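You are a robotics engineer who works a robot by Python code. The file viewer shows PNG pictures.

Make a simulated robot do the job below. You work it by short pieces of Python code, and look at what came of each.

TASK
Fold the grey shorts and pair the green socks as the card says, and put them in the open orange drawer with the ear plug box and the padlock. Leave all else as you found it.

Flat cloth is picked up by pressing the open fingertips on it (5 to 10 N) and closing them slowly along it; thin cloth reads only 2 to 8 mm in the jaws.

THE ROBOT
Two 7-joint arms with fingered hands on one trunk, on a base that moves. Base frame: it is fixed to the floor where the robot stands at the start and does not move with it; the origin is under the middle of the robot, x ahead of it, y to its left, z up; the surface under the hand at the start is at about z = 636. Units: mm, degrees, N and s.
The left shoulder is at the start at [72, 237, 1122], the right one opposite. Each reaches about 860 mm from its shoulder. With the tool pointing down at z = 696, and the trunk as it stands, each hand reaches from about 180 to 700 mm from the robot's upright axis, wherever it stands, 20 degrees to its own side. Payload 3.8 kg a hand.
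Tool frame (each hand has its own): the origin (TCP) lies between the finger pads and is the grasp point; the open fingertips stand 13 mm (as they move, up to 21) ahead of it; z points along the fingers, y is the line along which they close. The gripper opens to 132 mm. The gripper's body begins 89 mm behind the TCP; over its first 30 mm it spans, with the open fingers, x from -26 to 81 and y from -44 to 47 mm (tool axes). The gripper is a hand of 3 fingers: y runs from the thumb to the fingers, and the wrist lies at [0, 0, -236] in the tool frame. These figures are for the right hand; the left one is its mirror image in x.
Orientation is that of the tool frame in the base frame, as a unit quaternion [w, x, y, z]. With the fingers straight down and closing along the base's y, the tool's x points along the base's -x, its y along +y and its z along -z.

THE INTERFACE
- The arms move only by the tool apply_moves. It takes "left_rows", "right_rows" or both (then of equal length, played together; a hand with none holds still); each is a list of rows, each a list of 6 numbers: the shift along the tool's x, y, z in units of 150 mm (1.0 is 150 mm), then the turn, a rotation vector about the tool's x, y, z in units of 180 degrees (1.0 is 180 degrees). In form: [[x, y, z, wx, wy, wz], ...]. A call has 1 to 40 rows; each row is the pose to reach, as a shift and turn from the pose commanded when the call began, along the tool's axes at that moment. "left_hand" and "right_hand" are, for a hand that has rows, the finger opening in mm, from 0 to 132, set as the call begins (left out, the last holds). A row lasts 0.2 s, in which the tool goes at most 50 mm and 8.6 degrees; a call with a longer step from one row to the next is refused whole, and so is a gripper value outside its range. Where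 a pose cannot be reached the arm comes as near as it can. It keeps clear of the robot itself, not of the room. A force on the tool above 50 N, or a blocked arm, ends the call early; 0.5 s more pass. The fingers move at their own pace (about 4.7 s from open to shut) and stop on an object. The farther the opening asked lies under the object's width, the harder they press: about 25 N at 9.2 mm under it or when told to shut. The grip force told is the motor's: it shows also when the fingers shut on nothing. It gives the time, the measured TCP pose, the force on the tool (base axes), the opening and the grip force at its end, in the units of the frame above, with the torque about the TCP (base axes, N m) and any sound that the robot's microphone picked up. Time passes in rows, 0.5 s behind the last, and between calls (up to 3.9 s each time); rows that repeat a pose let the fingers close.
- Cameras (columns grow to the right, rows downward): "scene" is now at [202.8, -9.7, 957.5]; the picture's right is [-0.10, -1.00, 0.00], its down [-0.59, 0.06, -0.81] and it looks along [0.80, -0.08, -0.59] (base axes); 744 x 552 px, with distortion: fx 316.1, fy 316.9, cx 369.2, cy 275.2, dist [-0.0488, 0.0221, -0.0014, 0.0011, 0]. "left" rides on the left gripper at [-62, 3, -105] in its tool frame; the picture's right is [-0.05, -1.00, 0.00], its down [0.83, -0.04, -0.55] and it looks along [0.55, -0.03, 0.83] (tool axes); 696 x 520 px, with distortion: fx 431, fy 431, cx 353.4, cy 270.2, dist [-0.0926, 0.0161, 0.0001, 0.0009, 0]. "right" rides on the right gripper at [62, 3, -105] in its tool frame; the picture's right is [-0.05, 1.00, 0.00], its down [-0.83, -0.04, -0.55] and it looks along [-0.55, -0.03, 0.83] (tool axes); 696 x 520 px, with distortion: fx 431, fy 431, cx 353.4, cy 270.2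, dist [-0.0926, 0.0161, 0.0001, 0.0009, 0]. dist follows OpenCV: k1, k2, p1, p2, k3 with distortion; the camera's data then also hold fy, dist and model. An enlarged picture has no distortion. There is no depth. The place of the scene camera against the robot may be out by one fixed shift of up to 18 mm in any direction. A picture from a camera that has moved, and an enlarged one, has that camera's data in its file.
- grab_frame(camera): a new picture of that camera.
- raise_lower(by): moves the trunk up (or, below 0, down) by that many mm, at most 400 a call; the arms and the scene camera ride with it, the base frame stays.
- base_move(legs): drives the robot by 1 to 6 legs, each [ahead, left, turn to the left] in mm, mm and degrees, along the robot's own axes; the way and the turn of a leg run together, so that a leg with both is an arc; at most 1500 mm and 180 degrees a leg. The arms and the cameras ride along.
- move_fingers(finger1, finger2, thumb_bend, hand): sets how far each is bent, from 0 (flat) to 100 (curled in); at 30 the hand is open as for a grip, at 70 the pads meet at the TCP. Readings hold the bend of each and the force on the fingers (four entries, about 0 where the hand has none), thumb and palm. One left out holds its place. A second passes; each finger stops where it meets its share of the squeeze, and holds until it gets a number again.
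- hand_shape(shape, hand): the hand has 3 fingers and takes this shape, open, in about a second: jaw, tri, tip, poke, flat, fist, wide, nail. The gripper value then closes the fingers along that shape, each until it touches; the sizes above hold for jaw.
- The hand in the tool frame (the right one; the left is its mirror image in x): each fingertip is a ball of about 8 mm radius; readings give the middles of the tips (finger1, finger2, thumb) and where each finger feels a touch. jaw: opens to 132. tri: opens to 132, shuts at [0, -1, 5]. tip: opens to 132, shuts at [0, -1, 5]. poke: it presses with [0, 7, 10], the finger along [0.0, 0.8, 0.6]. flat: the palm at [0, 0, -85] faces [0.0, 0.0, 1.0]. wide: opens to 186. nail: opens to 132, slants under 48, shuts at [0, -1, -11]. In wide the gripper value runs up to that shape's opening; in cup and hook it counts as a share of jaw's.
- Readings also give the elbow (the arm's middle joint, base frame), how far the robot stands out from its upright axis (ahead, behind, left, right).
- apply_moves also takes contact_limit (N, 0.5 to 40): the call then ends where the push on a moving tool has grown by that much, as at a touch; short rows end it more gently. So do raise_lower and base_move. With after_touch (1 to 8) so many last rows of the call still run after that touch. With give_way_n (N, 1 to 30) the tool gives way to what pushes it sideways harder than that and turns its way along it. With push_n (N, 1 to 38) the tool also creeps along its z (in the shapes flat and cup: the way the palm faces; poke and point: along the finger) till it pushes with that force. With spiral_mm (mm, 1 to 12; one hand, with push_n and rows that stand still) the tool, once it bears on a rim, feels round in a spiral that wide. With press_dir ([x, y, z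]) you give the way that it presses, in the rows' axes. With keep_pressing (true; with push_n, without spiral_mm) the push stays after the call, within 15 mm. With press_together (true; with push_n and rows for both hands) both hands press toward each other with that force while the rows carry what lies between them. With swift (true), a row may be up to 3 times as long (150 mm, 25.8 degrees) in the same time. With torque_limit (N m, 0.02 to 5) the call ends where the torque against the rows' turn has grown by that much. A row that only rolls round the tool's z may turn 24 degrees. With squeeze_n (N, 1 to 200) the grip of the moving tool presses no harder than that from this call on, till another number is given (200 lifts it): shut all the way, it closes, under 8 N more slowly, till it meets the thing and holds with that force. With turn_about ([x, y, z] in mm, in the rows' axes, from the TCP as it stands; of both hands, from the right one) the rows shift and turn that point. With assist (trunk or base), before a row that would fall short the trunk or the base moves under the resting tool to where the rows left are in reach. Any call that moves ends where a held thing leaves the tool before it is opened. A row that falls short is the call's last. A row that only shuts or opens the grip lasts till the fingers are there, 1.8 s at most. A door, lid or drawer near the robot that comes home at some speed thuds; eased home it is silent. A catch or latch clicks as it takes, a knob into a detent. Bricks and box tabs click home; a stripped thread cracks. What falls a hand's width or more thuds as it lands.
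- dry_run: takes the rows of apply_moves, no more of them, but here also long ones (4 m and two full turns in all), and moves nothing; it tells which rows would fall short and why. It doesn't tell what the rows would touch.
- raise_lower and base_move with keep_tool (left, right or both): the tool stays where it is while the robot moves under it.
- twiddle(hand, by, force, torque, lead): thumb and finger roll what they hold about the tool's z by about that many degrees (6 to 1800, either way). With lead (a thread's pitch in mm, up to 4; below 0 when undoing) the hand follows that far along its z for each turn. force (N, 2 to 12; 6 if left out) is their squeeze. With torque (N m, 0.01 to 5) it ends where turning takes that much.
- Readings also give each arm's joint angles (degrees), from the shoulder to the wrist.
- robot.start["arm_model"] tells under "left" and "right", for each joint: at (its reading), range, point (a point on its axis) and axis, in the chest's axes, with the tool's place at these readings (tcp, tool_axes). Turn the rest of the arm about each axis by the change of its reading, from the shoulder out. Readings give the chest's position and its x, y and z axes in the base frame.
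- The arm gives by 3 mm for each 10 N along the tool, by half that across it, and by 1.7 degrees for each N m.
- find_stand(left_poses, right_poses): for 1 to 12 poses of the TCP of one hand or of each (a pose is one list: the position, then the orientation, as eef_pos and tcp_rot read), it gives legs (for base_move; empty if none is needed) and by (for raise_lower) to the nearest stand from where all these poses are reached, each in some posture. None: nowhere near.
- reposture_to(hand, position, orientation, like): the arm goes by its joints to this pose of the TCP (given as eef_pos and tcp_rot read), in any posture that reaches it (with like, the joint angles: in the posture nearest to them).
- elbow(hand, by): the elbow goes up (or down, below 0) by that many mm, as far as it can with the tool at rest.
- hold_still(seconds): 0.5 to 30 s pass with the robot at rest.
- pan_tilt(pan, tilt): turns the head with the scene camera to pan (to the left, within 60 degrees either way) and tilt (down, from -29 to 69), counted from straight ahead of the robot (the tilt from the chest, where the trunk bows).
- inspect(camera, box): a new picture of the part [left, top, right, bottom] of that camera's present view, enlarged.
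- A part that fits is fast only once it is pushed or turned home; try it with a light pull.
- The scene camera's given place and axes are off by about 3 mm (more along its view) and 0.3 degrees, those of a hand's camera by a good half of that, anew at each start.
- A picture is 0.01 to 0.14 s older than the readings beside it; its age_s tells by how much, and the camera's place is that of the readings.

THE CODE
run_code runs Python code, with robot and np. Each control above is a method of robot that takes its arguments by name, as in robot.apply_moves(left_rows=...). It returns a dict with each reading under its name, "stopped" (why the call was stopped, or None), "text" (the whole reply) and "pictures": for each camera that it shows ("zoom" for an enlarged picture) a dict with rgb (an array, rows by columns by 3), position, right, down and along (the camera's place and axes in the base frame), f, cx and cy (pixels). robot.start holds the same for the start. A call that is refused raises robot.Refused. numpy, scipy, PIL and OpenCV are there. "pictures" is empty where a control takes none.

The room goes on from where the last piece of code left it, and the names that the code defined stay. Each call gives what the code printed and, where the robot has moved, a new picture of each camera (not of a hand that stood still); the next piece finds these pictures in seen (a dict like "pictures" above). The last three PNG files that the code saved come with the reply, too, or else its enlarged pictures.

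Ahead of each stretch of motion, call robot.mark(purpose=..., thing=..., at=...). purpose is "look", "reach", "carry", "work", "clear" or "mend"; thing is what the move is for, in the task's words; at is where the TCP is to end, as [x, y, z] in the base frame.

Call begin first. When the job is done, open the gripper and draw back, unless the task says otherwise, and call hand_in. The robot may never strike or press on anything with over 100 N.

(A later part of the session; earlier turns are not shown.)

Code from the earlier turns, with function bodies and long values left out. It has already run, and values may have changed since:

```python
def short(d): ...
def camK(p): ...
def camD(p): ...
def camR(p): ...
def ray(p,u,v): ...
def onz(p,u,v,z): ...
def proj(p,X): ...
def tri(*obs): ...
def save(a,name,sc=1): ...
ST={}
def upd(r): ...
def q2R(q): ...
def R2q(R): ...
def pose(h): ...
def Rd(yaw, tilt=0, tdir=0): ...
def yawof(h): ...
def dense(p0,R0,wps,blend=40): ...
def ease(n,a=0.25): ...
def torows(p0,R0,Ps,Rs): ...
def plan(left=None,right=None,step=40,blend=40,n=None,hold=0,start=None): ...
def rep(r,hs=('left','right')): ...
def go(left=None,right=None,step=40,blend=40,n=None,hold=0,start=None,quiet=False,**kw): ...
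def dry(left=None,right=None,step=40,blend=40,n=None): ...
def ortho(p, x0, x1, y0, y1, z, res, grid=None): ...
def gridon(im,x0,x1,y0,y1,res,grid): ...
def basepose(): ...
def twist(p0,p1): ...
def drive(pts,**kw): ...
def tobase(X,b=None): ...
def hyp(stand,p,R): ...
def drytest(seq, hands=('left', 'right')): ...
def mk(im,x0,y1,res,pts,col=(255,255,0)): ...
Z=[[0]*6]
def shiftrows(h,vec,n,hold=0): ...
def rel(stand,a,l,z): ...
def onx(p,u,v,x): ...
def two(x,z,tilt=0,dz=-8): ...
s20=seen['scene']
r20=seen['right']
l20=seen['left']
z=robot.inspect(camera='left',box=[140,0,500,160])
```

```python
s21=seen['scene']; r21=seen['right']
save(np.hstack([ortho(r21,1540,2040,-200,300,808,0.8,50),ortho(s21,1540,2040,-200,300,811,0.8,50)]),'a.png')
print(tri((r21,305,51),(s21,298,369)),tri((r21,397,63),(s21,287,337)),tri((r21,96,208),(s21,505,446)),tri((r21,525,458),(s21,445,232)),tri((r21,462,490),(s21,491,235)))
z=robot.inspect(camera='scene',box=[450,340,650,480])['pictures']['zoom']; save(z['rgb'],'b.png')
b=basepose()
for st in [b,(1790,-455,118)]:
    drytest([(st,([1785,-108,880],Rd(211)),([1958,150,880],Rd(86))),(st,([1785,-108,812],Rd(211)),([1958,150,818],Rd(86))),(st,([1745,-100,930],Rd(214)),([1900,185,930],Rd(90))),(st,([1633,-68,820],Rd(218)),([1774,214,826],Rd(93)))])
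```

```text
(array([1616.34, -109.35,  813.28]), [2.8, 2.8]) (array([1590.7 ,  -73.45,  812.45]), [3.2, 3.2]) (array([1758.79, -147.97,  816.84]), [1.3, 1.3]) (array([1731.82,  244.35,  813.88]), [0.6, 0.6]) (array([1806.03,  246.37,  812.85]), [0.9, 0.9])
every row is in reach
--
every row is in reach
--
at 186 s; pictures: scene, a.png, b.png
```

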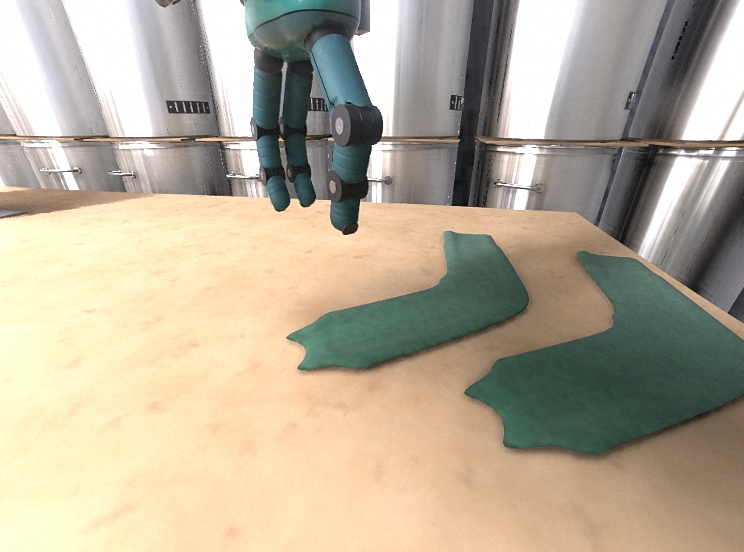

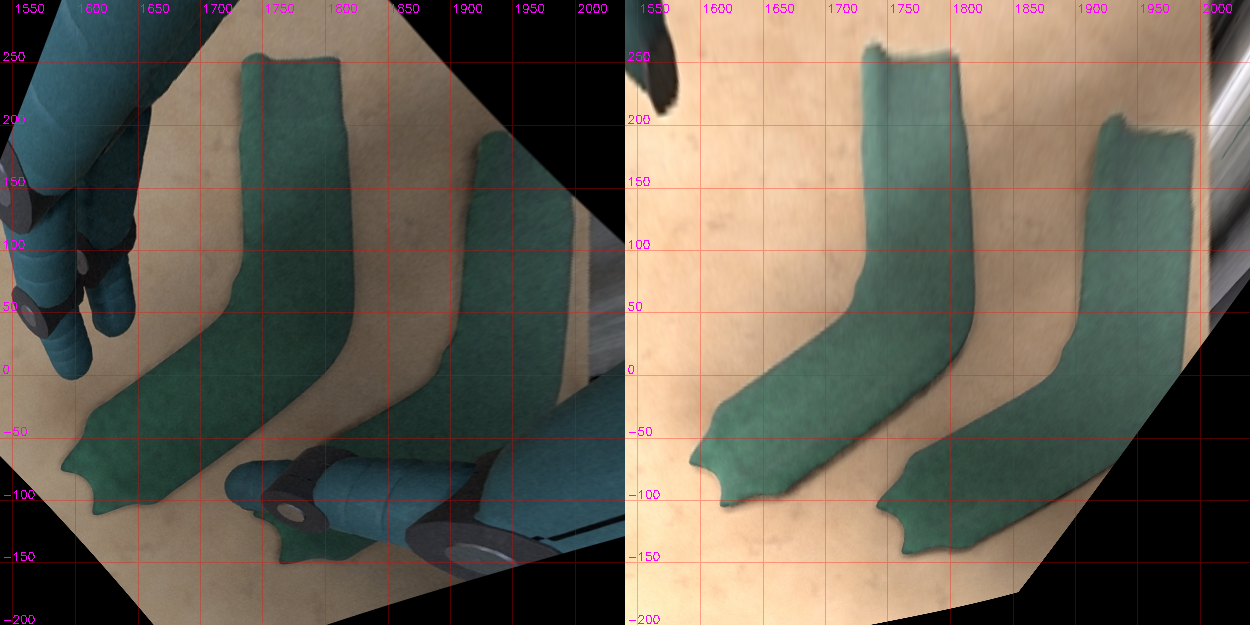

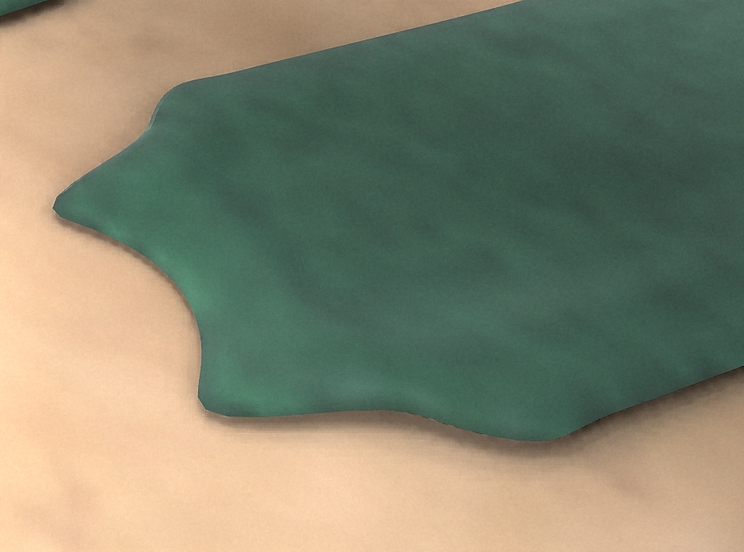

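```python
robot.mark(purpose='reach',thing='green socks',at=[1957,150,820])
L=[([1740,-100,900],Rd(205)),([1788,-106,862],Rd(211))]
Rr=[([1925,130,905],Rd(91)),([1957,150,868],Rd(86))]
dry(left=L,right=Rr)
r=go(left=L,right=Rr,step=44,blend=25,left_hand=38,right_hand=38,hold=1)
```

```text
every row is in reach
left fingertips at the last pose, as now bent (base frame): [[1747.0, -116.0, 857.0], [1760.0, -137.0, 857.0], [1823.0, -85.0, 858.0]]
right fingertips at the last pose, as now bent (base frame): [[1948.0, 191.0, 863.0], [1972.0, 189.0, 863.0], [1954.0, 108.0, 864.0]]
t 189.4 stopped None
left [1787.8, -105.9, 861.4] yaw -149.0 F [0.3, -0.3, 0.1] w 39.0 gf 0.0 ff [0.0, 0.0, 0.0, 0.1, 0.0, 0.0] 
   tips [[-11.8, 27.1, 5.2], [12.4, 27.8, 5.2], [0.4, -28.3, 4.2]] J [115.4, -4.7, -77.5, 82.5, -92.1, 86.0, 8.8] elb [1524.0, -245.9, 1120.1]
right [1957.1, 150.4, 868.2] yaw 86.0 F [-0.1, 0.0, 0.1] w 38.2 gf 0.1 ff [0.1, 0.0, 0.0, 0.0, 0.0, 0.0] 
   tips [[12.3, 27.2, 5.7], [-12.0, 27.0, 5.2], [-0.1, -28.1, 4.3]] J [80.0, 120.3, -84.6, 112.2, -75.2, 62.1, -124.7] elb [2148.0, -37.0, 1237.9]
  > left joints allow a turn about the tool's z of: [180.0, -160.0]
  > right joints allow a turn about the tool's z of: [290.0, -40.0]
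  > stops so far: 1
at 189 s; pictures: scene, right, left
```

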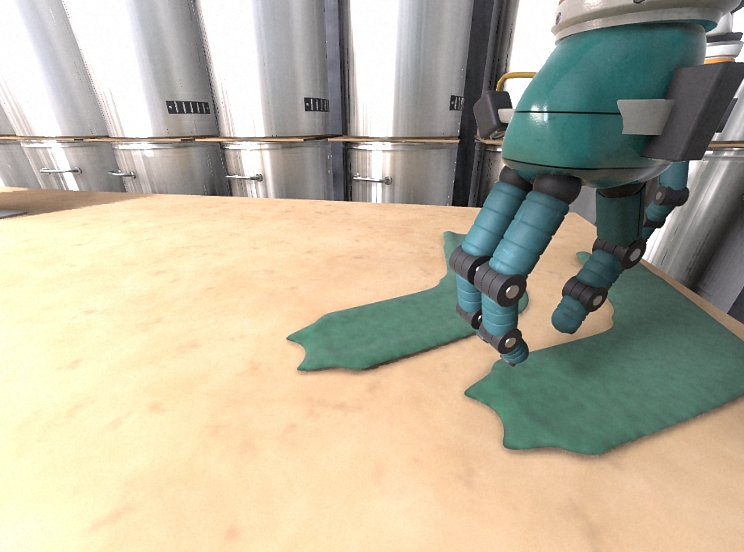

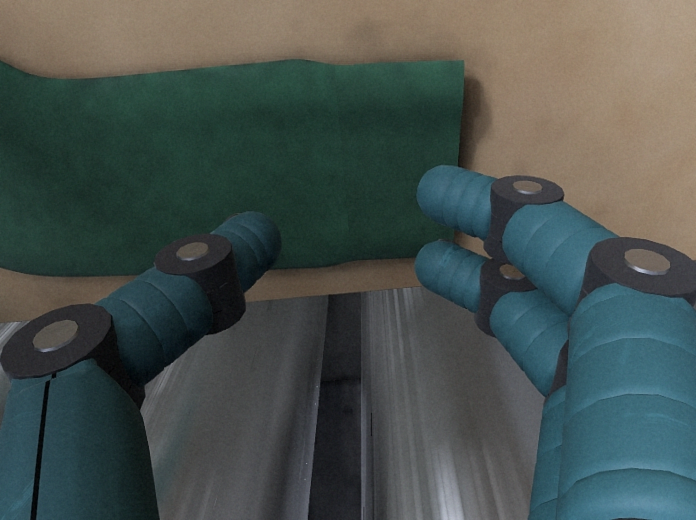

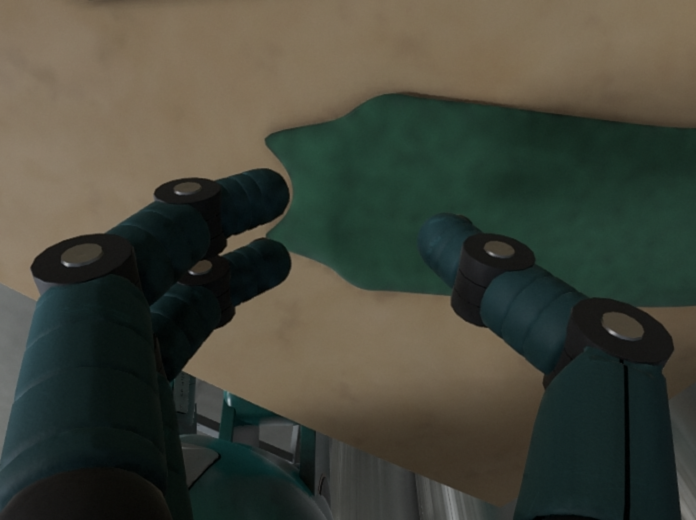

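```python
s22=seen['scene']; r22=seen['right']; l22=seen['left']
def tips(h,p=None,R=None):
    p0,R0=pose(h); p=p0 if p is None else np.array(p,float); R=R0 if R is None else R
    return p+R.apply(np.array(ST[h+'_fingertips']))
a=mk(ortho(l22,1690,1890,-200,0,802,0.4,20),1690,0,0.4,tips('left')); b_=mk(ortho(r22,1860,2060,40,240,809,0.4,20),1860,240,0.4,tips('right'))
save(np.hstack([a,b_]),'a.png')
print('toe tips',onz(l22,266,140,802),onz(l22,267,236,802),'cuff',onz(r22,464,61,815),onz(r22,452,240,809))
```

```text
toe tips [1753.08 -113.59  802.  ] [1773.4  -151.04  802.  ] cuff [1920.63  192.47  815.  ] [1994.58  189.19  809.  ]
at 189 s; pictures: a.png
```

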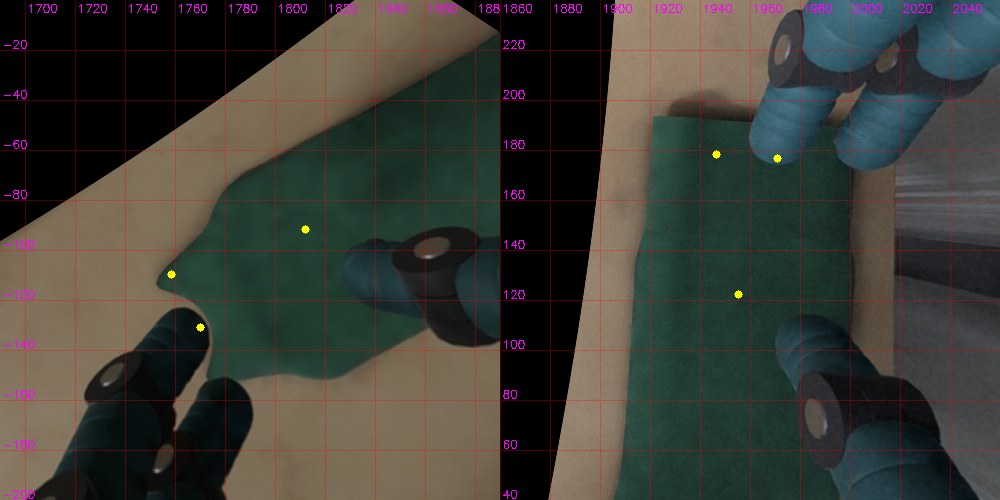

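```python
r=go(left=[([1802,-110,835],Rd(210)),([1803,-110,820],Rd(210))],right=[([1958,150,842],),([1958,150,827],)],step=20,blend=8,quiet=True)
r=upd(robot.apply_moves(left_rows=Z*6,right_rows=Z*6,push_n=6)); rep(r)
if ST['left_force'][2]>3.5 and ST['right_force'][2]>3.5:
    robot.mark(purpose='work',thing='green socks',at=[1957,140,820])
    r=upd(robot.apply_moves(left_rows=shiftrows('left',[9,5,0],7,3),right_rows=shiftrows('right',[-1,-10,0],7,3),left_hand=0,right_hand=0,push_n=6,squeeze_n=200)); rep(r)
```

```text
t 191.8 stopped None
left [1803.3, -109.4, 815.5] yaw -149.8 F [-0.3, 0.0, 7.3] w 38.2 gf 0.1 ff [0.0, 0.0, 0.0, 0.1, 0.1, 0.0] 
   tips [[-11.8, 27.1, 5.2], [12.4, 27.8, 5.2], [0.1, -26.3, 4.0]] J [111.9, -8.4, -82.0, 79.8, -95.3, 82.0, 8.5] elb [1539.1, -246.0, 1094.1]
right [1957.6, 150.1, 819.2] yaw 86.0 F [0.9, -0.1, 6.7] w 38.7 gf 0.1 ff [0.0, 0.0, 0.0, 0.0, 0.0, 0.0] 
   tips [[12.3, 27.2, 5.7], [-12.0, 27.0, 5.2], [-0.1, -28.1, 4.3]] J [75.5, 116.0, -87.9, 111.1, -78.8, 54.1, -122.6] elb [2137.0, -19.2, 1224.9]
  > left joints allow a turn about the tool's z of: [180.0, -180.0]
  > right joints allow a turn about the tool's z of: [290.0, -50.0]
  > stops so far: 1
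t 194.3 stopped None
left [1812.2, -104.6, 815.7] yaw -149.7 F [1.4, 0.4, 5.1] w 0.0 gf 25.0 ff [0.0, 0.0, 0.0, 0.0, 0.1, 0.1] 
   tips [[-11.1, 3.2, 4.8], [12.6, 1.4, 5.5], [-0.8, -10.5, 4.0]] J [112.5, -10.3, -81.7, 77.1, -95.0, 82.1, 7.8] elb [1550.0, -244.2, 1094.0]
right [1957.1, 140.5, 820.4] yaw 86.0 F [0.0, 0.6, 3.9] w 0.0 gf 21.6 ff [0.0, 0.0, 0.0, 0.0, 0.0, 0.1] 
   tips [[11.7, 4.0, 5.7], [-11.3, 5.6, 5.3], [0.2, -9.0, 4.9]] J [75.2, 117.1, -87.6, 113.4, -79.5, 53.7, -121.3] elb [2139.0, -24.0, 1228.0]
  > left joints allow a turn about the tool's z of: [180.0, -180.0]
  > right joints allow a turn about the tool's z of: [290.0, -50.0]
  > stops so far: 1
at 195 s; pictures: scene, right, left
```

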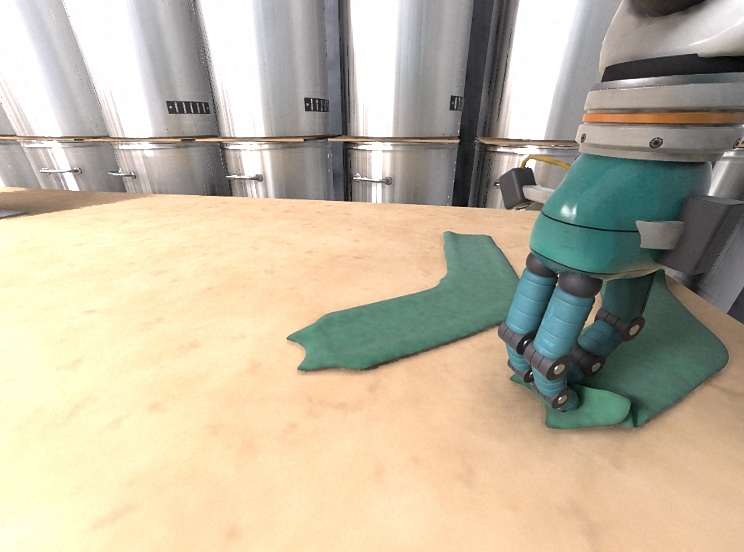

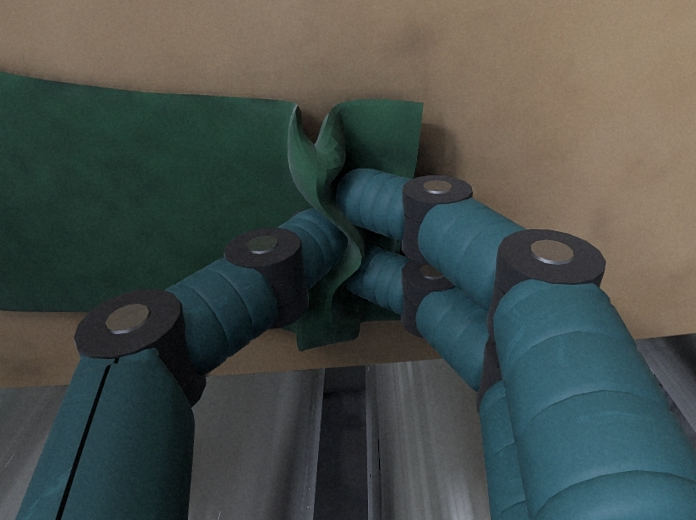

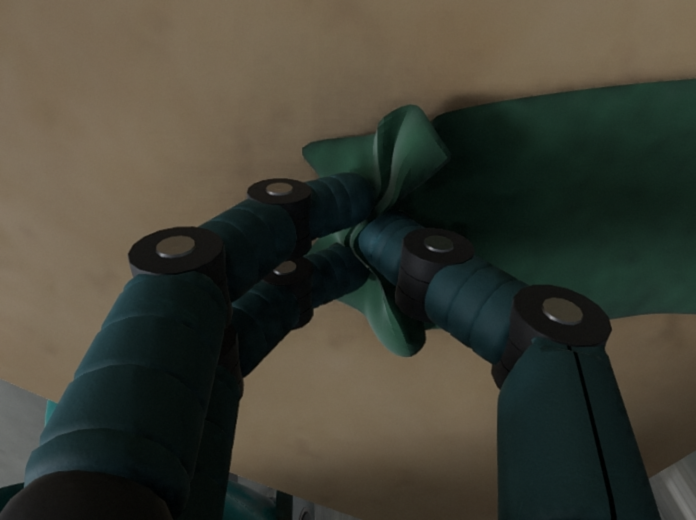

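```python
robot.mark(purpose='carry',thing='green socks',at=[1777,202,830])
pl,_=pose('left'); pr,_=pose('right')
fl=np.array([1659,-64,815.]); fr=np.array([1777,202,820.])
def path(p,f,y0): return [(p+[-12,5,55],Rd(y0+1)),(p+[-55,20,95],Rd(y0+4)),(f+[42,-21,95],Rd(y0+6.7)),(f+[14,-7,58],Rd(y0+6.7)),(f+[4,-2,30],Rd(y0+6.7))]
L=path(pl,fl,210.3); Rr=path(pr,fr,86)
dry(left=L,right=Rr)
r=go(left=L,right=Rr,step=20,blend=15)
```

```text
every row is in reach
left fingertips at the last pose, as now bent (base frame): [[1653.0, -58.0, 839.0], [1669.0, -76.0, 839.0], [1671.0, -60.0, 840.0]]
right fingertips at the last pose, as now bent (base frame): [[1769.0, 204.0, 842.0], [1793.0, 204.0, 842.0], [1781.0, 191.0, 843.0]]
t 199.3 stopped None
left [1663.4, -65.6, 843.4] yaw -143.2 F [-0.1, 0.4, -0.3] w 0.0 gf 25.2 ff [0.0, 0.0, 0.0, 0.0, 0.0, 0.0] 
   tips [[-11.1, 3.2, 4.8], [12.6, 1.4, 5.5], [-0.8, -10.5, 4.0]] J [109.8, 8.6, -79.2, 81.4, -93.5, 84.7, -0.7] elb [1446.9, -269.9, 1109.0]
right [1780.9, 199.2, 847.2] yaw 92.6 F [-0.4, -0.7, 0.2] w 0.0 gf 24.6 ff [0.0, 0.0, 0.0, 0.0, 0.0, 0.1] 
   tips [[11.9, 4.8, 4.6], [-12.4, 4.4, 4.2], [-0.2, -7.9, 3.6]] J [83.4, 89.7, -73.7, 93.8, -83.3, 74.8, -115.7] elb [2034.0, 59.9, 1159.1]
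  > left joints allow a turn about the tool's z of: [170.0, -170.0]
  > right joints allow a turn about the tool's z of: [280.0, -50.0]
  > stops so far: 1
at 199 s; pictures: scene, right, left
```

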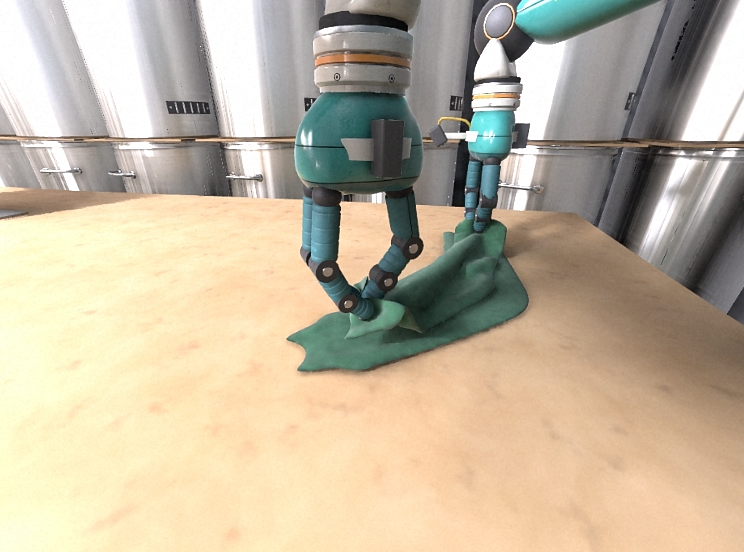

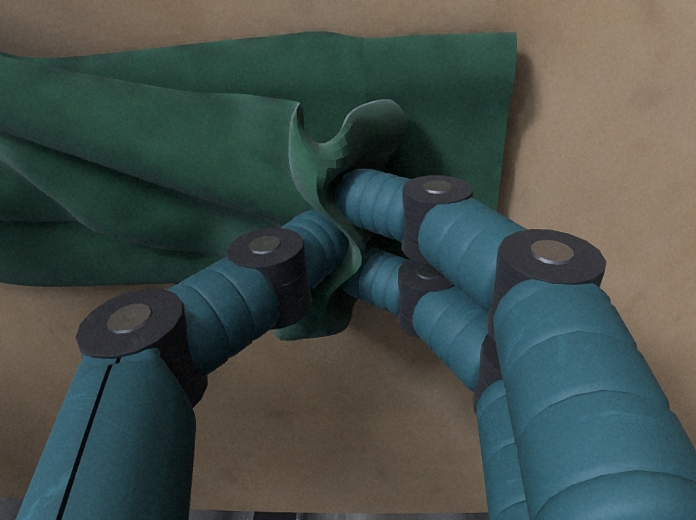

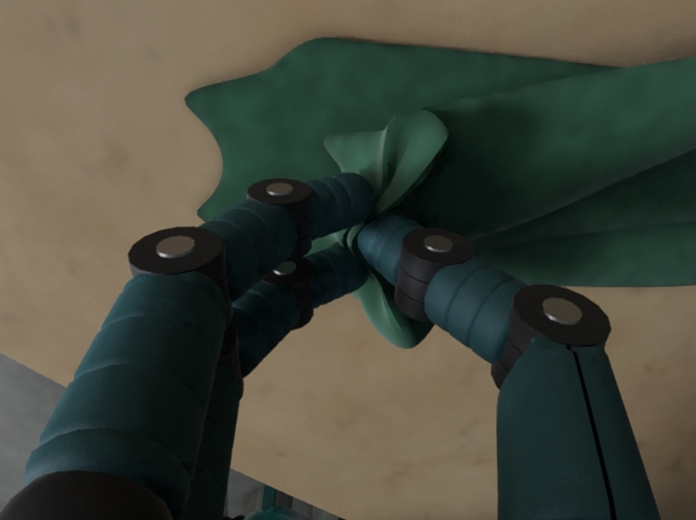

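```python
s23=seen['scene']; r23=seen['right']; l23=seen['left']
z=robot.inspect(camera='scene',box=[330,215,560,385])['pictures']['zoom']; save(z['rgb'],'b.png')
save(np.hstack([ortho(l23,1560,1860,-150,290,804,0.6,50),ortho(r23,1560,1860,-150,290,811,0.6,50)]),'a.png')
```

```text
at 199 s; pictures: b.png, a.png
```

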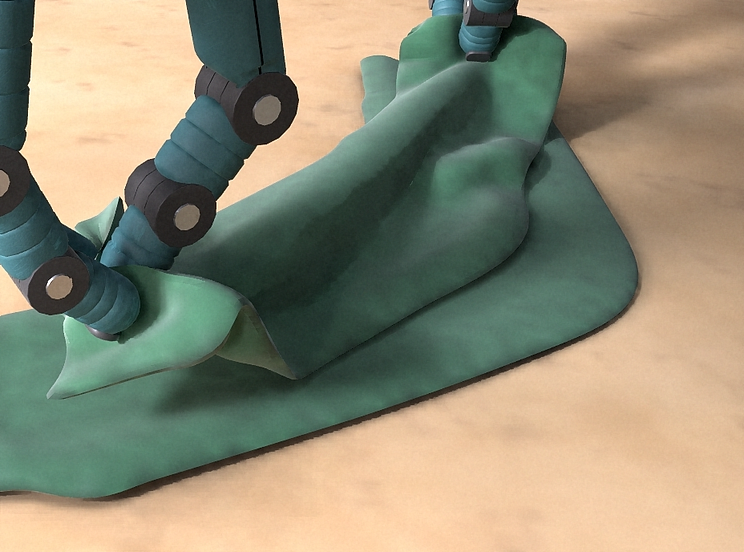

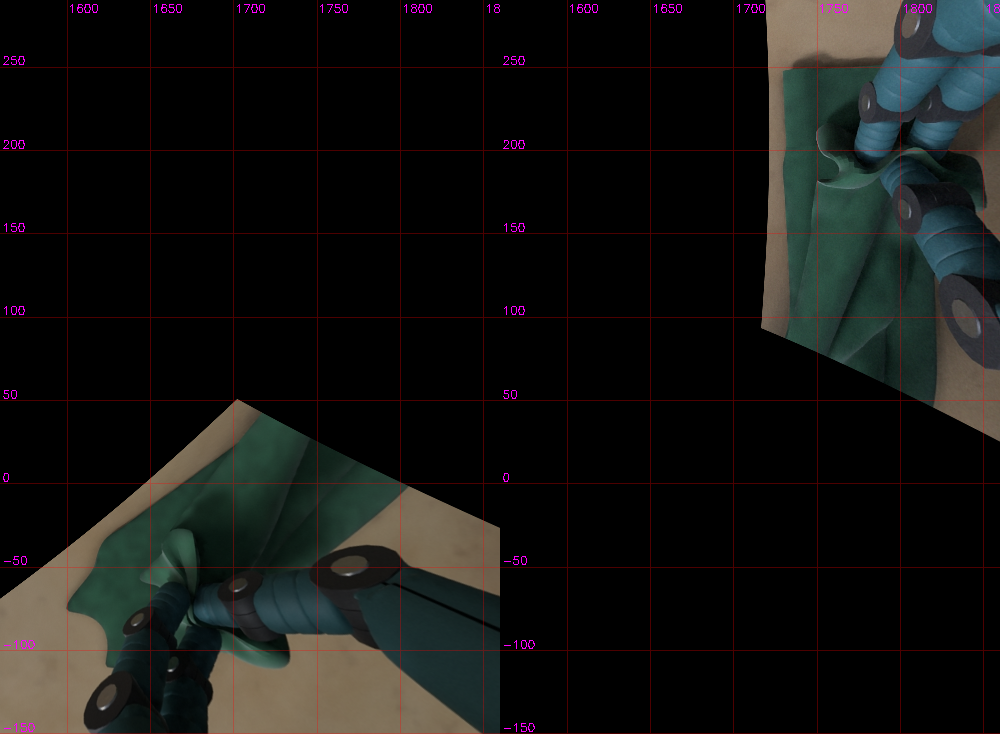

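```python
robot.mark(purpose='mend',thing='green socks',at=[1775,200,832])
n=np.array([0.89,-0.45,0]); up=np.array([0,0,1.])
fl=np.array([1659,-64,815.]); fr=np.array([1774,200,820.])
def path(f): return [(f+8*n+75*up,),(f+58*n+85*up,),(f+60*n+36*up,),(f+25*n+24*up,),(f+14*up,)]
L=path(fl); Rr=path(fr)
r=go(left=L,right=Rr,step=16,blend=10)
z=robot.inspect(camera='scene',box=[280,215,560,385])
```

```text
t 203.2 stopped None
left [1658.1, -64.2, 829.3] yaw -143.1 F [0.2, 0.4, -0.3] w 0.0 gf 25.0 ff [0.0, 0.1, 0.0, 0.0, 0.0, 0.1] 
   tips [[-11.1, 3.2, 4.8], [12.6, 1.4, 5.5], [-0.8, -10.5, 4.0]] J [109.3, 8.8, -80.4, 80.9, -94.0, 83.5, -1.3] elb [1445.0, -269.9, 1102.0]
right [1773.7, 200.1, 834.5] yaw 92.6 F [-0.2, -0.6, 0.1] w 0.0 gf 24.6 ff [0.1, 0.0, 0.0, 0.0, 0.0, 0.0] 
   tips [[11.9, 4.8, 4.6], [-12.4, 4.4, 4.2], [-0.2, -7.9, 3.6]] J [84.6, 88.4, -75.9, 92.9, -83.6, 73.4, -115.3] elb [2026.0, 63.9, 1154.1]
  > left joints allow a turn about the tool's z of: [170.0, -170.0]
  > right joints allow a turn about the tool's z of: [280.0, -50.0]
  > stops so far: 1
at 204 s; pictures: scene, right, left, 176_zoom.png
```

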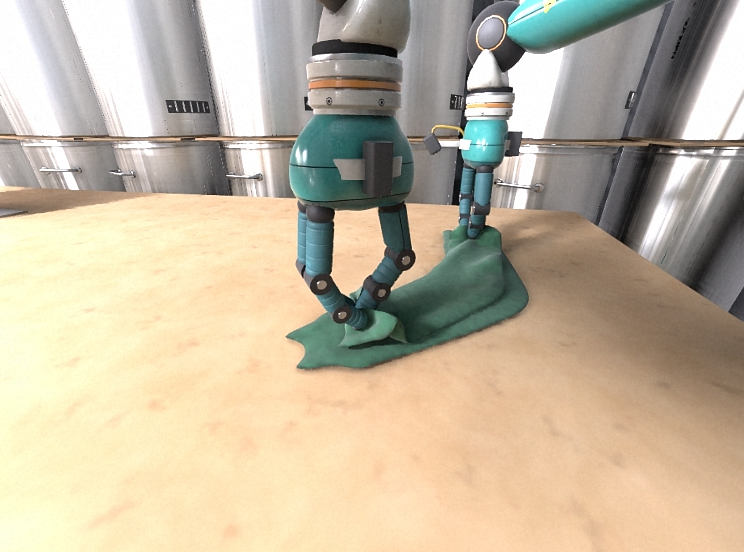

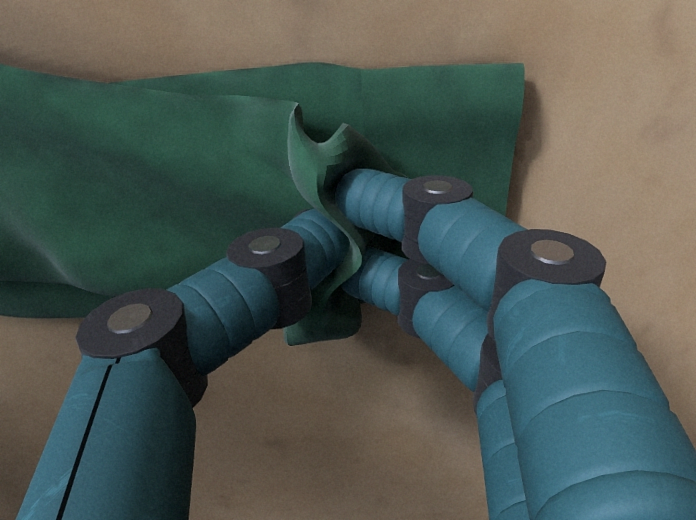

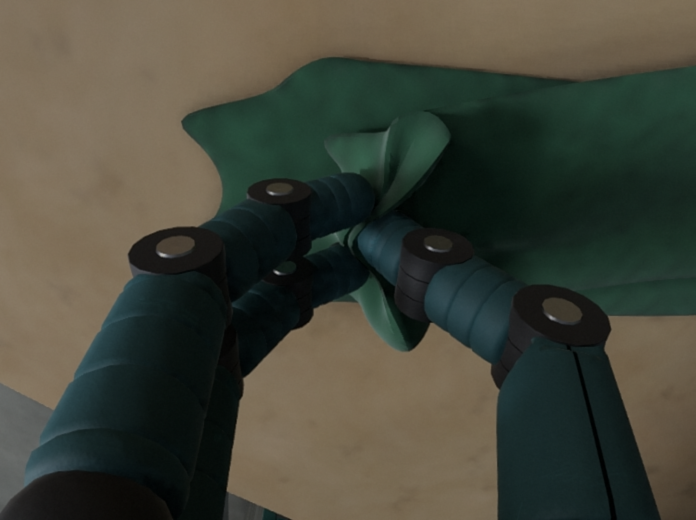

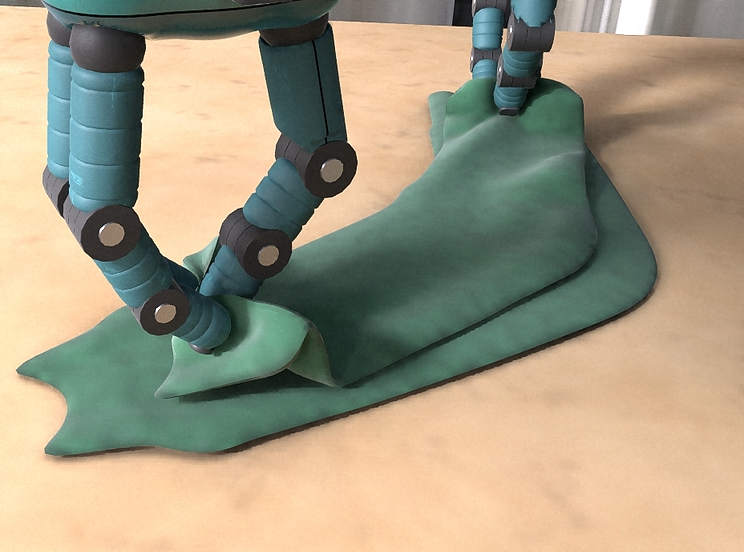

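```python
robot.mark(purpose='carry',thing='green socks',at=[1773,196,825])
r=go(left=[([1660,-63,821],)],right=[([1773,195,825.5],)],n=3,quiet=True)
robot.mark(purpose='clear',thing='green socks',at=[1790,200,930])
r=go(left=[([1643,-76,821],)],right=[([1772,220,825.5],)],n=8,left_hand=48,right_hand=52,quiet=True)
r=go(left=[([1640,-79,850],),([1560,-130,930],)],right=[([1772,222,855],),([1745,130,950],)],step=34,blend=15)
```

```text
t 208.8 stopped None
left [1560.4, -130.2, 930.6] yaw -143.3 F [0.0, -0.1, -0.4] w 48.1 gf 0.1 ff [0.0, 0.1, 0.0, 0.0, 0.1, 0.0] 
   tips [[-12.2, 32.0, 5.1], [12.2, 31.9, 5.1], [-0.2, -33.4, 3.7]] J [112.5, 32.0, -72.9, 102.5, -85.4, 90.9, -1.6] elb [1347.0, -339.0, 1161.1]
right [1745.6, 129.4, 950.1] yaw 92.7 F [0.0, -0.3, 0.0] w 52.8 gf 0.1 ff [0.0, 0.0, 0.0, 0.0, 0.1, 0.0] 
   tips [[12.1, 34.7, 4.8], [-11.8, 33.0, 4.8], [0.1, -35.6, 4.4]] J [96.4, 92.8, -70.3, 107.4, -78.4, 87.4, -101.7] elb [2034.9, 53.8, 1194.0]
  > left joints allow a turn about the tool's z of: [170.0, -170.0]
  > right joints allow a turn about the tool's z of: [270.0, -70.0]
  > stops so far: 1
at 209 s; pictures: scene, right, left
```

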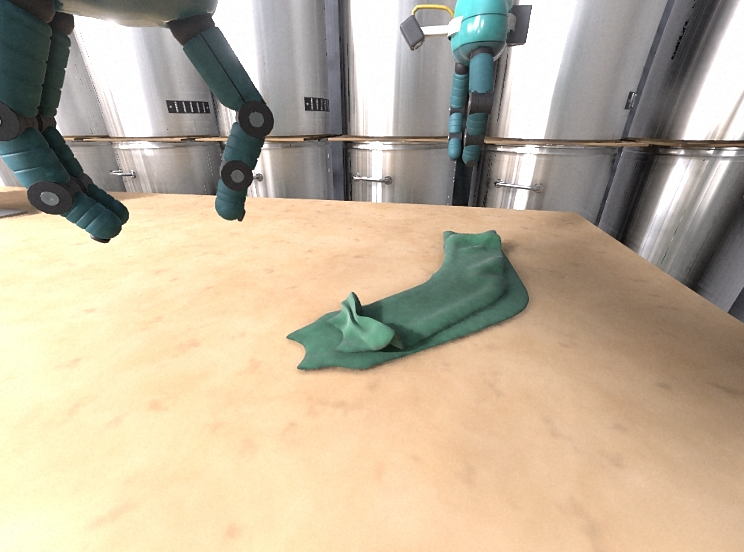

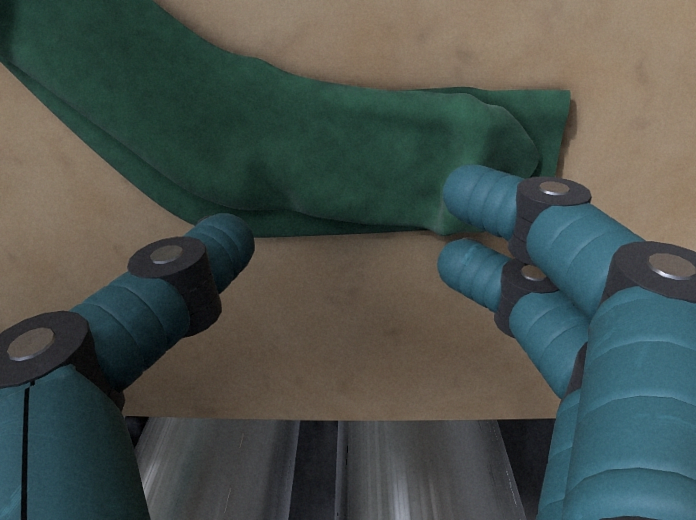

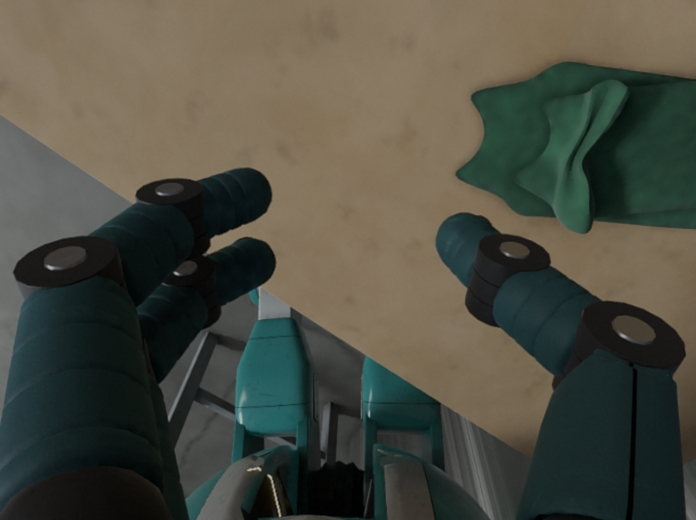

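```python
s24=seen['scene']; r24=seen['right']; l24=seen['left']
z1=robot.inspect(camera='scene',box=[275,275,425,385])['pictures']['zoom']; save(z1['rgb'],'b.png')
z2=robot.inspect(camera='right',box=[380,60,600,260])['pictures']['zoom']; save(z2['rgb'],'c.png')
save(np.hstack([ortho(l24,1560,1860,-150,290,806,0.6,50),ortho(r24,1560,1860,-150,290,813,0.6,50)]),'a.png')
```

```text
at 209 s; pictures: b.png, c.png, a.png
```

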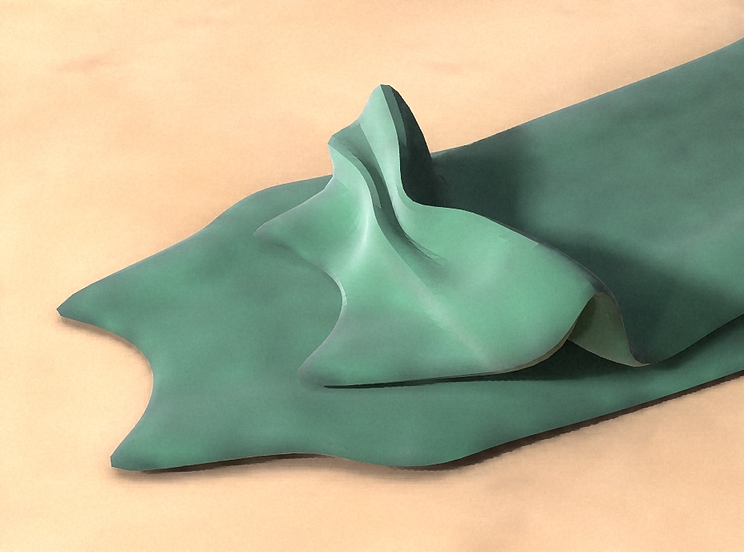

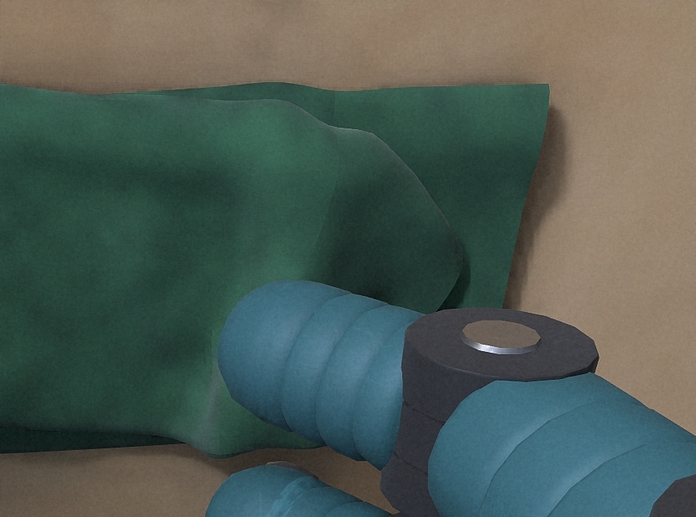

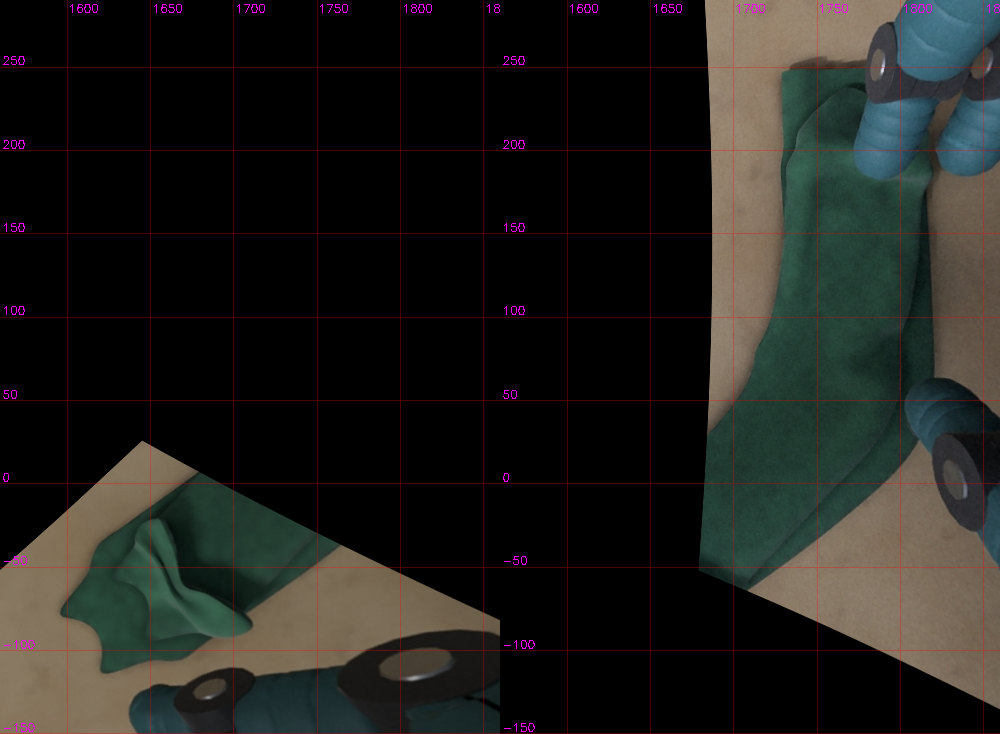

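```python
toe=np.array([1602,-92,0.]); u=np.array([np.cos(np.radians(38)),np.sin(np.radians(38)),0])
def S(s_,z): return toe+u*s_+[0,0,z]
robot.mark(purpose='reach',thing='green socks',at=list(S(48,821)))
L=[([1370,-230,980],Rd(222))]
Rr=[(S(55,900),Rd(42)),(S(48,862),Rd(38))]
dry(left=L,right=Rr+[(S(48,818),),(S(70,818),),(S(120,885),Rd(38,20,218)),(S(190,845),Rd(38,45,218))])
r=go(left=L,right=Rr,step=40,blend=20,right_hand=64)
```

```text
every row is in reach
left fingertips at the last pose, as now bent (base frame): [[1338.0, -243.0, 975.0], [1354.0, -260.0, 975.0], [1395.0, -207.0, 976.0]]
right fingertips at the last pose, as now bent (base frame): [[1761.0, 48.0, 817.0], [1775.0, 28.0, 817.0], [1730.0, 8.0, 868.0]]
t 211.5 stopped None
left [1369.7, -230.3, 980.3] yaw -137.8 F [0.0, -0.1, -0.3] w 48.1 gf 0.1 ff [0.1, 0.1, 0.0, 0.1, 0.0, 0.1] 
   tips [[-12.2, 32.0, 5.1], [12.2, 31.9, 5.1], [-0.2, -33.4, 3.7]] J [105.7, 65.4, -65.6, 110.3, -79.1, 95.7, -21.3] elb [1263.1, -508.2, 1180.9]
right [1640.0, -62.0, 861.9] yaw 37.8 F [-0.2, -0.2, 0.1] w 63.7 gf 0.1 ff [0.0, 0.0, 0.0, 0.0, 0.0, 0.0] 
   tips [[11.8, 40.4, 5.4], [-11.8, 40.4, 6.0], [0.5, -40.8, 3.7]] J [97.5, 66.3, -77.0, 125.7, -92.2, 81.9, -3.2] elb [1897.9, 80.3, 1143.1]
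  > left joints allow a turn about the tool's z of: [150.0, -190.0]
  > right joints allow a turn about the tool's z of: [170.0, -160.0]
  > stops so far: 1
at 211 s; pictures: scene, right, left
```

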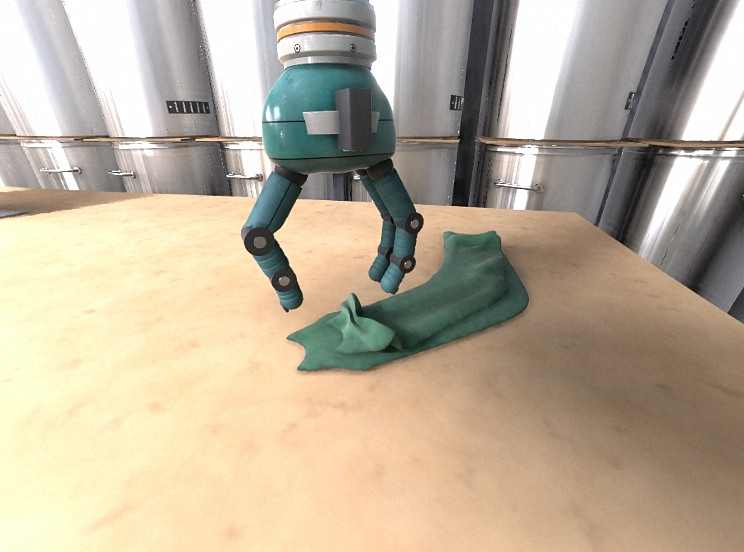

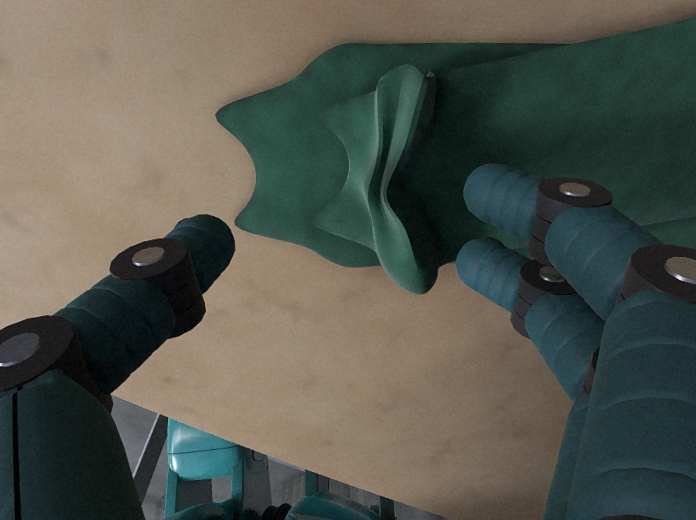

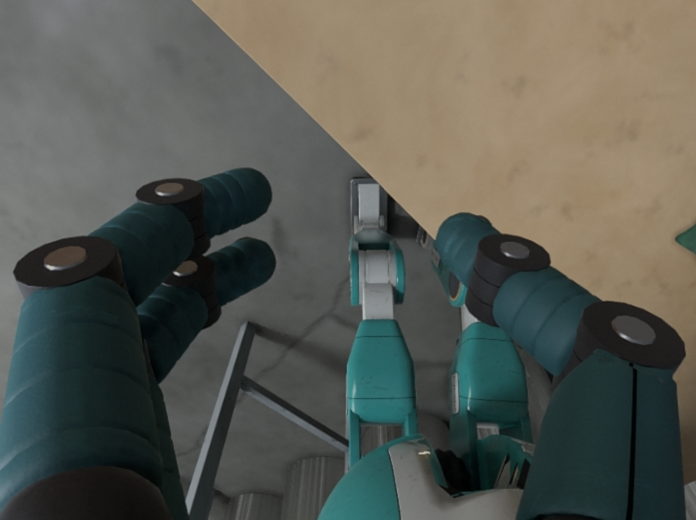

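```python
r25=seen['right']; s25=seen['scene']
save(mk(ortho(r25,1560,1800,-160,60,811,0.3,20),1560,60,0.3,tips('right')),'a.png')
for n_,a,b in [('low tip',(216,116),(287,337)),('low tip2',(235,224),(298,369)),('top tip2',(315,222),(335,350))]: print(n_,tri((r25,*a),(s25,*b)),onz(r25,*a,810))
```

```text
low tip (array([1589.05,  -69.2 ,  810.96]), [2.6, 2.6]) [1586.53  -70.6   810.  ]
low tip2 (array([1614.35, -104.82,  810.55]), [2.4, 2.4]) [1612.14 -106.19  810.  ]
top tip2 (array([1639.02,  -83.5 ,  815.75]), [1.4, 1.4]) [1638.92  -86.72  810.  ]
at 211 s; pictures: a.png
```

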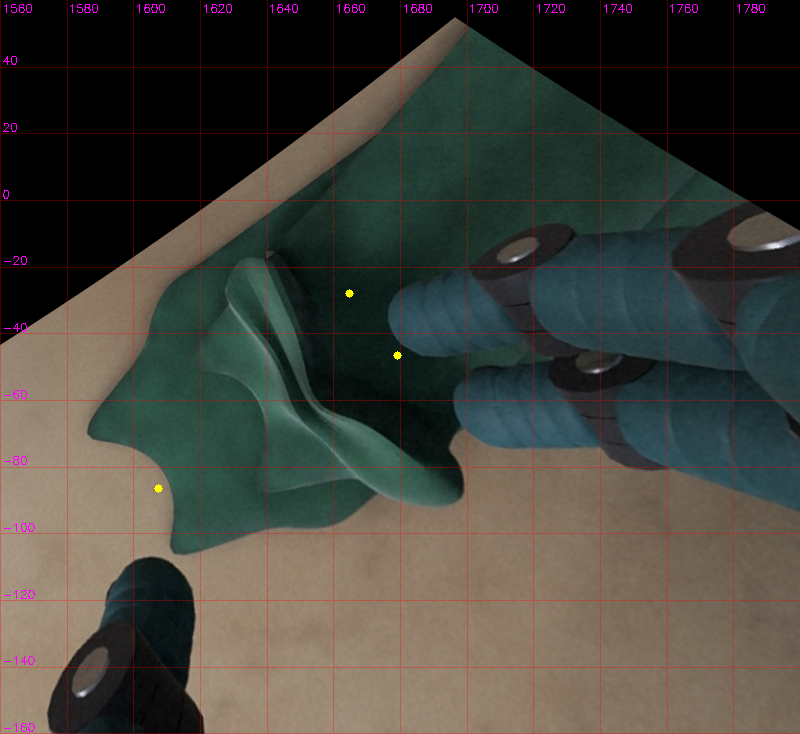

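```python
off=np.array([-1.5,2,0])
r=go(right=[(S(56,840)+off,Rd(38,3,38)),(S(56,829)+off,Rd(38,3,38))],step=18,blend=5,quiet=True)
r=upd(robot.apply_moves(right_rows=Z*6,push_n=7)); rep(r,['right'])
if ST['right_force'][2]>3.5:
    robot.mark(purpose='work',thing='green socks',at=list(S(74,821)))
    r=upd(robot.apply_moves(right_rows=shiftrows('right',18*u,11,3),right_hand=0,push_n=7,squeeze_n=200)); rep(r,['right'])
    z=robot.inspect(camera='scene',box=[290,250,470,385])
```

```text
t 213.7 stopped None
right [1644.2, -55.8, 818.9] yaw 38.2 F [0.6, -0.3, 8.6] w 63.7 gf 0.1 ff [0.0, 0.0, 0.0, 0.0, 1.1, 0.0] 
   tips [[11.8, 40.4, 5.4], [-12.4, 40.0, 4.8], [0.5, -40.8, 3.7]] J [93.6, 63.6, -80.3, 123.4, -98.3, 81.0, -3.4] elb [1890.9, 80.0, 1118.8]
  > right joints allow a turn about the tool's z of: [180.0, -170.0]
  > stops so far: 1
t 217.0 stopped None
right [1659.6, -43.4, 819.5] yaw 38.2 F [0.8, 0.7, 6.7] w 0.5 gf 25.3 ff [0.0, 0.0, 0.0, 0.0, 0.1, 0.1] 
   tips [[12.0, 11.7, 4.3], [-11.8, 12.5, 5.5], [-0.4, -5.5, 4.1]] J [92.8, 66.9, -80.1, 124.6, -98.2, 80.6, -5.4] elb [1909.1, 81.1, 1123.0]
  > right joints allow a turn about the tool's z of: [180.0, -160.0]
  > stops so far: 1
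at 217 s; pictures: scene, right, 190_zoom.png
```

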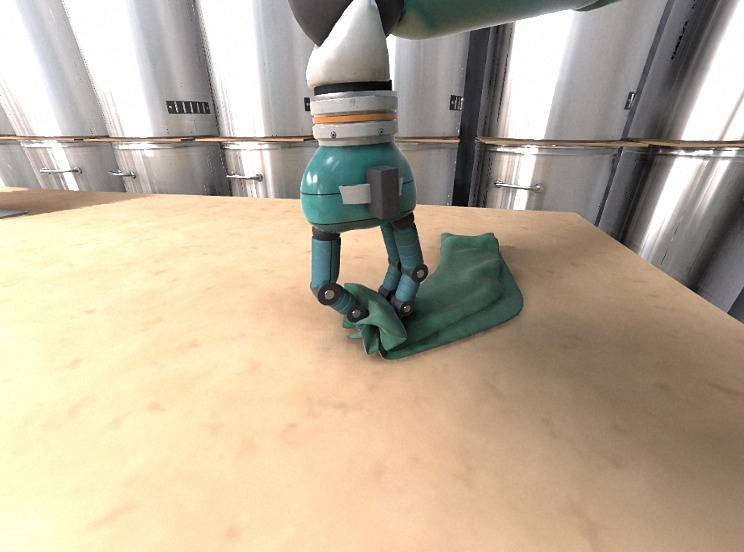

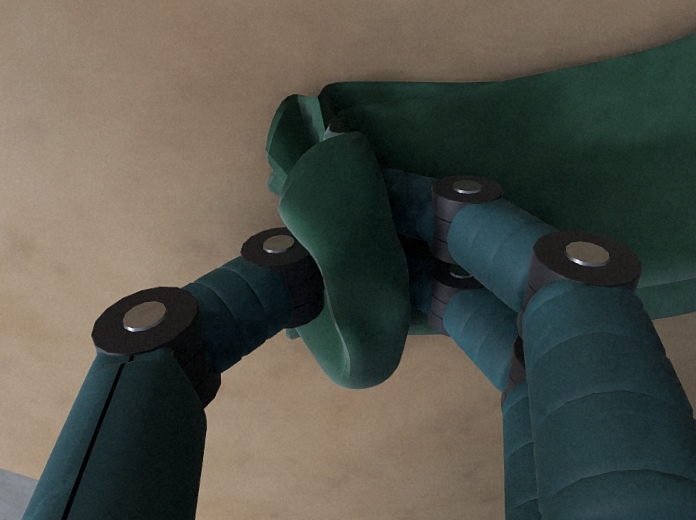

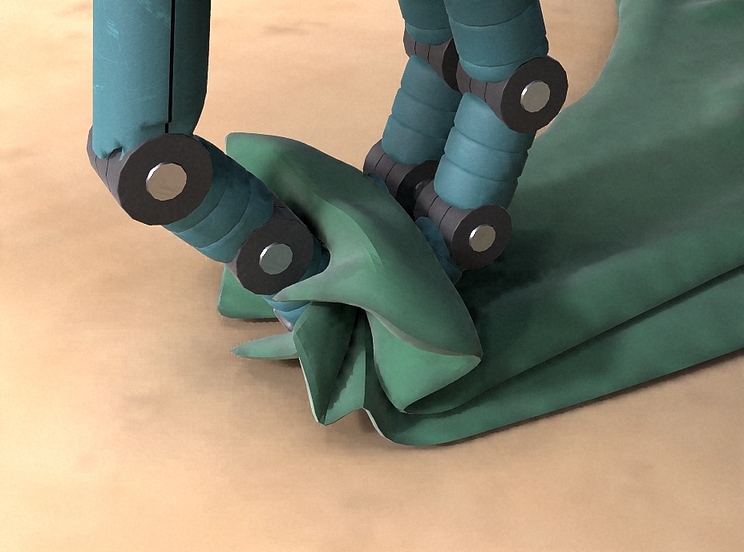

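```python
off=np.array([-4,4,0])
robot.mark(purpose='work',thing='green socks',at=list(S(182,846)+off))
W=[(S(84,856)+off,Rd(38,5,218)),(S(120,880)+off,Rd(38,20,218)),(S(158,870)+off,Rd(38,35,218)),(S(182,846)+off,Rd(38,45,218))]
r=go(right=W,step=22,blend=14)
z=robot.inspect(camera='scene',box=[360,220,560,370])
```

```text
t 220.9 stopped None
right [1741.2, 23.7, 843.6] yaw 38.4 F [-0.3, -0.1, -0.4] w 0.0 gf 24.8 ff [0.0, 0.0, 0.0, 0.0, 0.0, 0.0] 
   tips [[11.6, 9.4, 4.1], [-12.2, 11.1, 4.9], [-0.4, -5.5, 4.1]] J [62.1, 102.7, -71.0, 113.6, -32.2, 43.3, -95.1] elb [2102.0, 23.8, 1175.2]
  > right joints allow a turn about the tool's z of: [270.0, -80.0]
  > stops so far: 1
at 221 s; pictures: scene, right, 193_zoom.png
```

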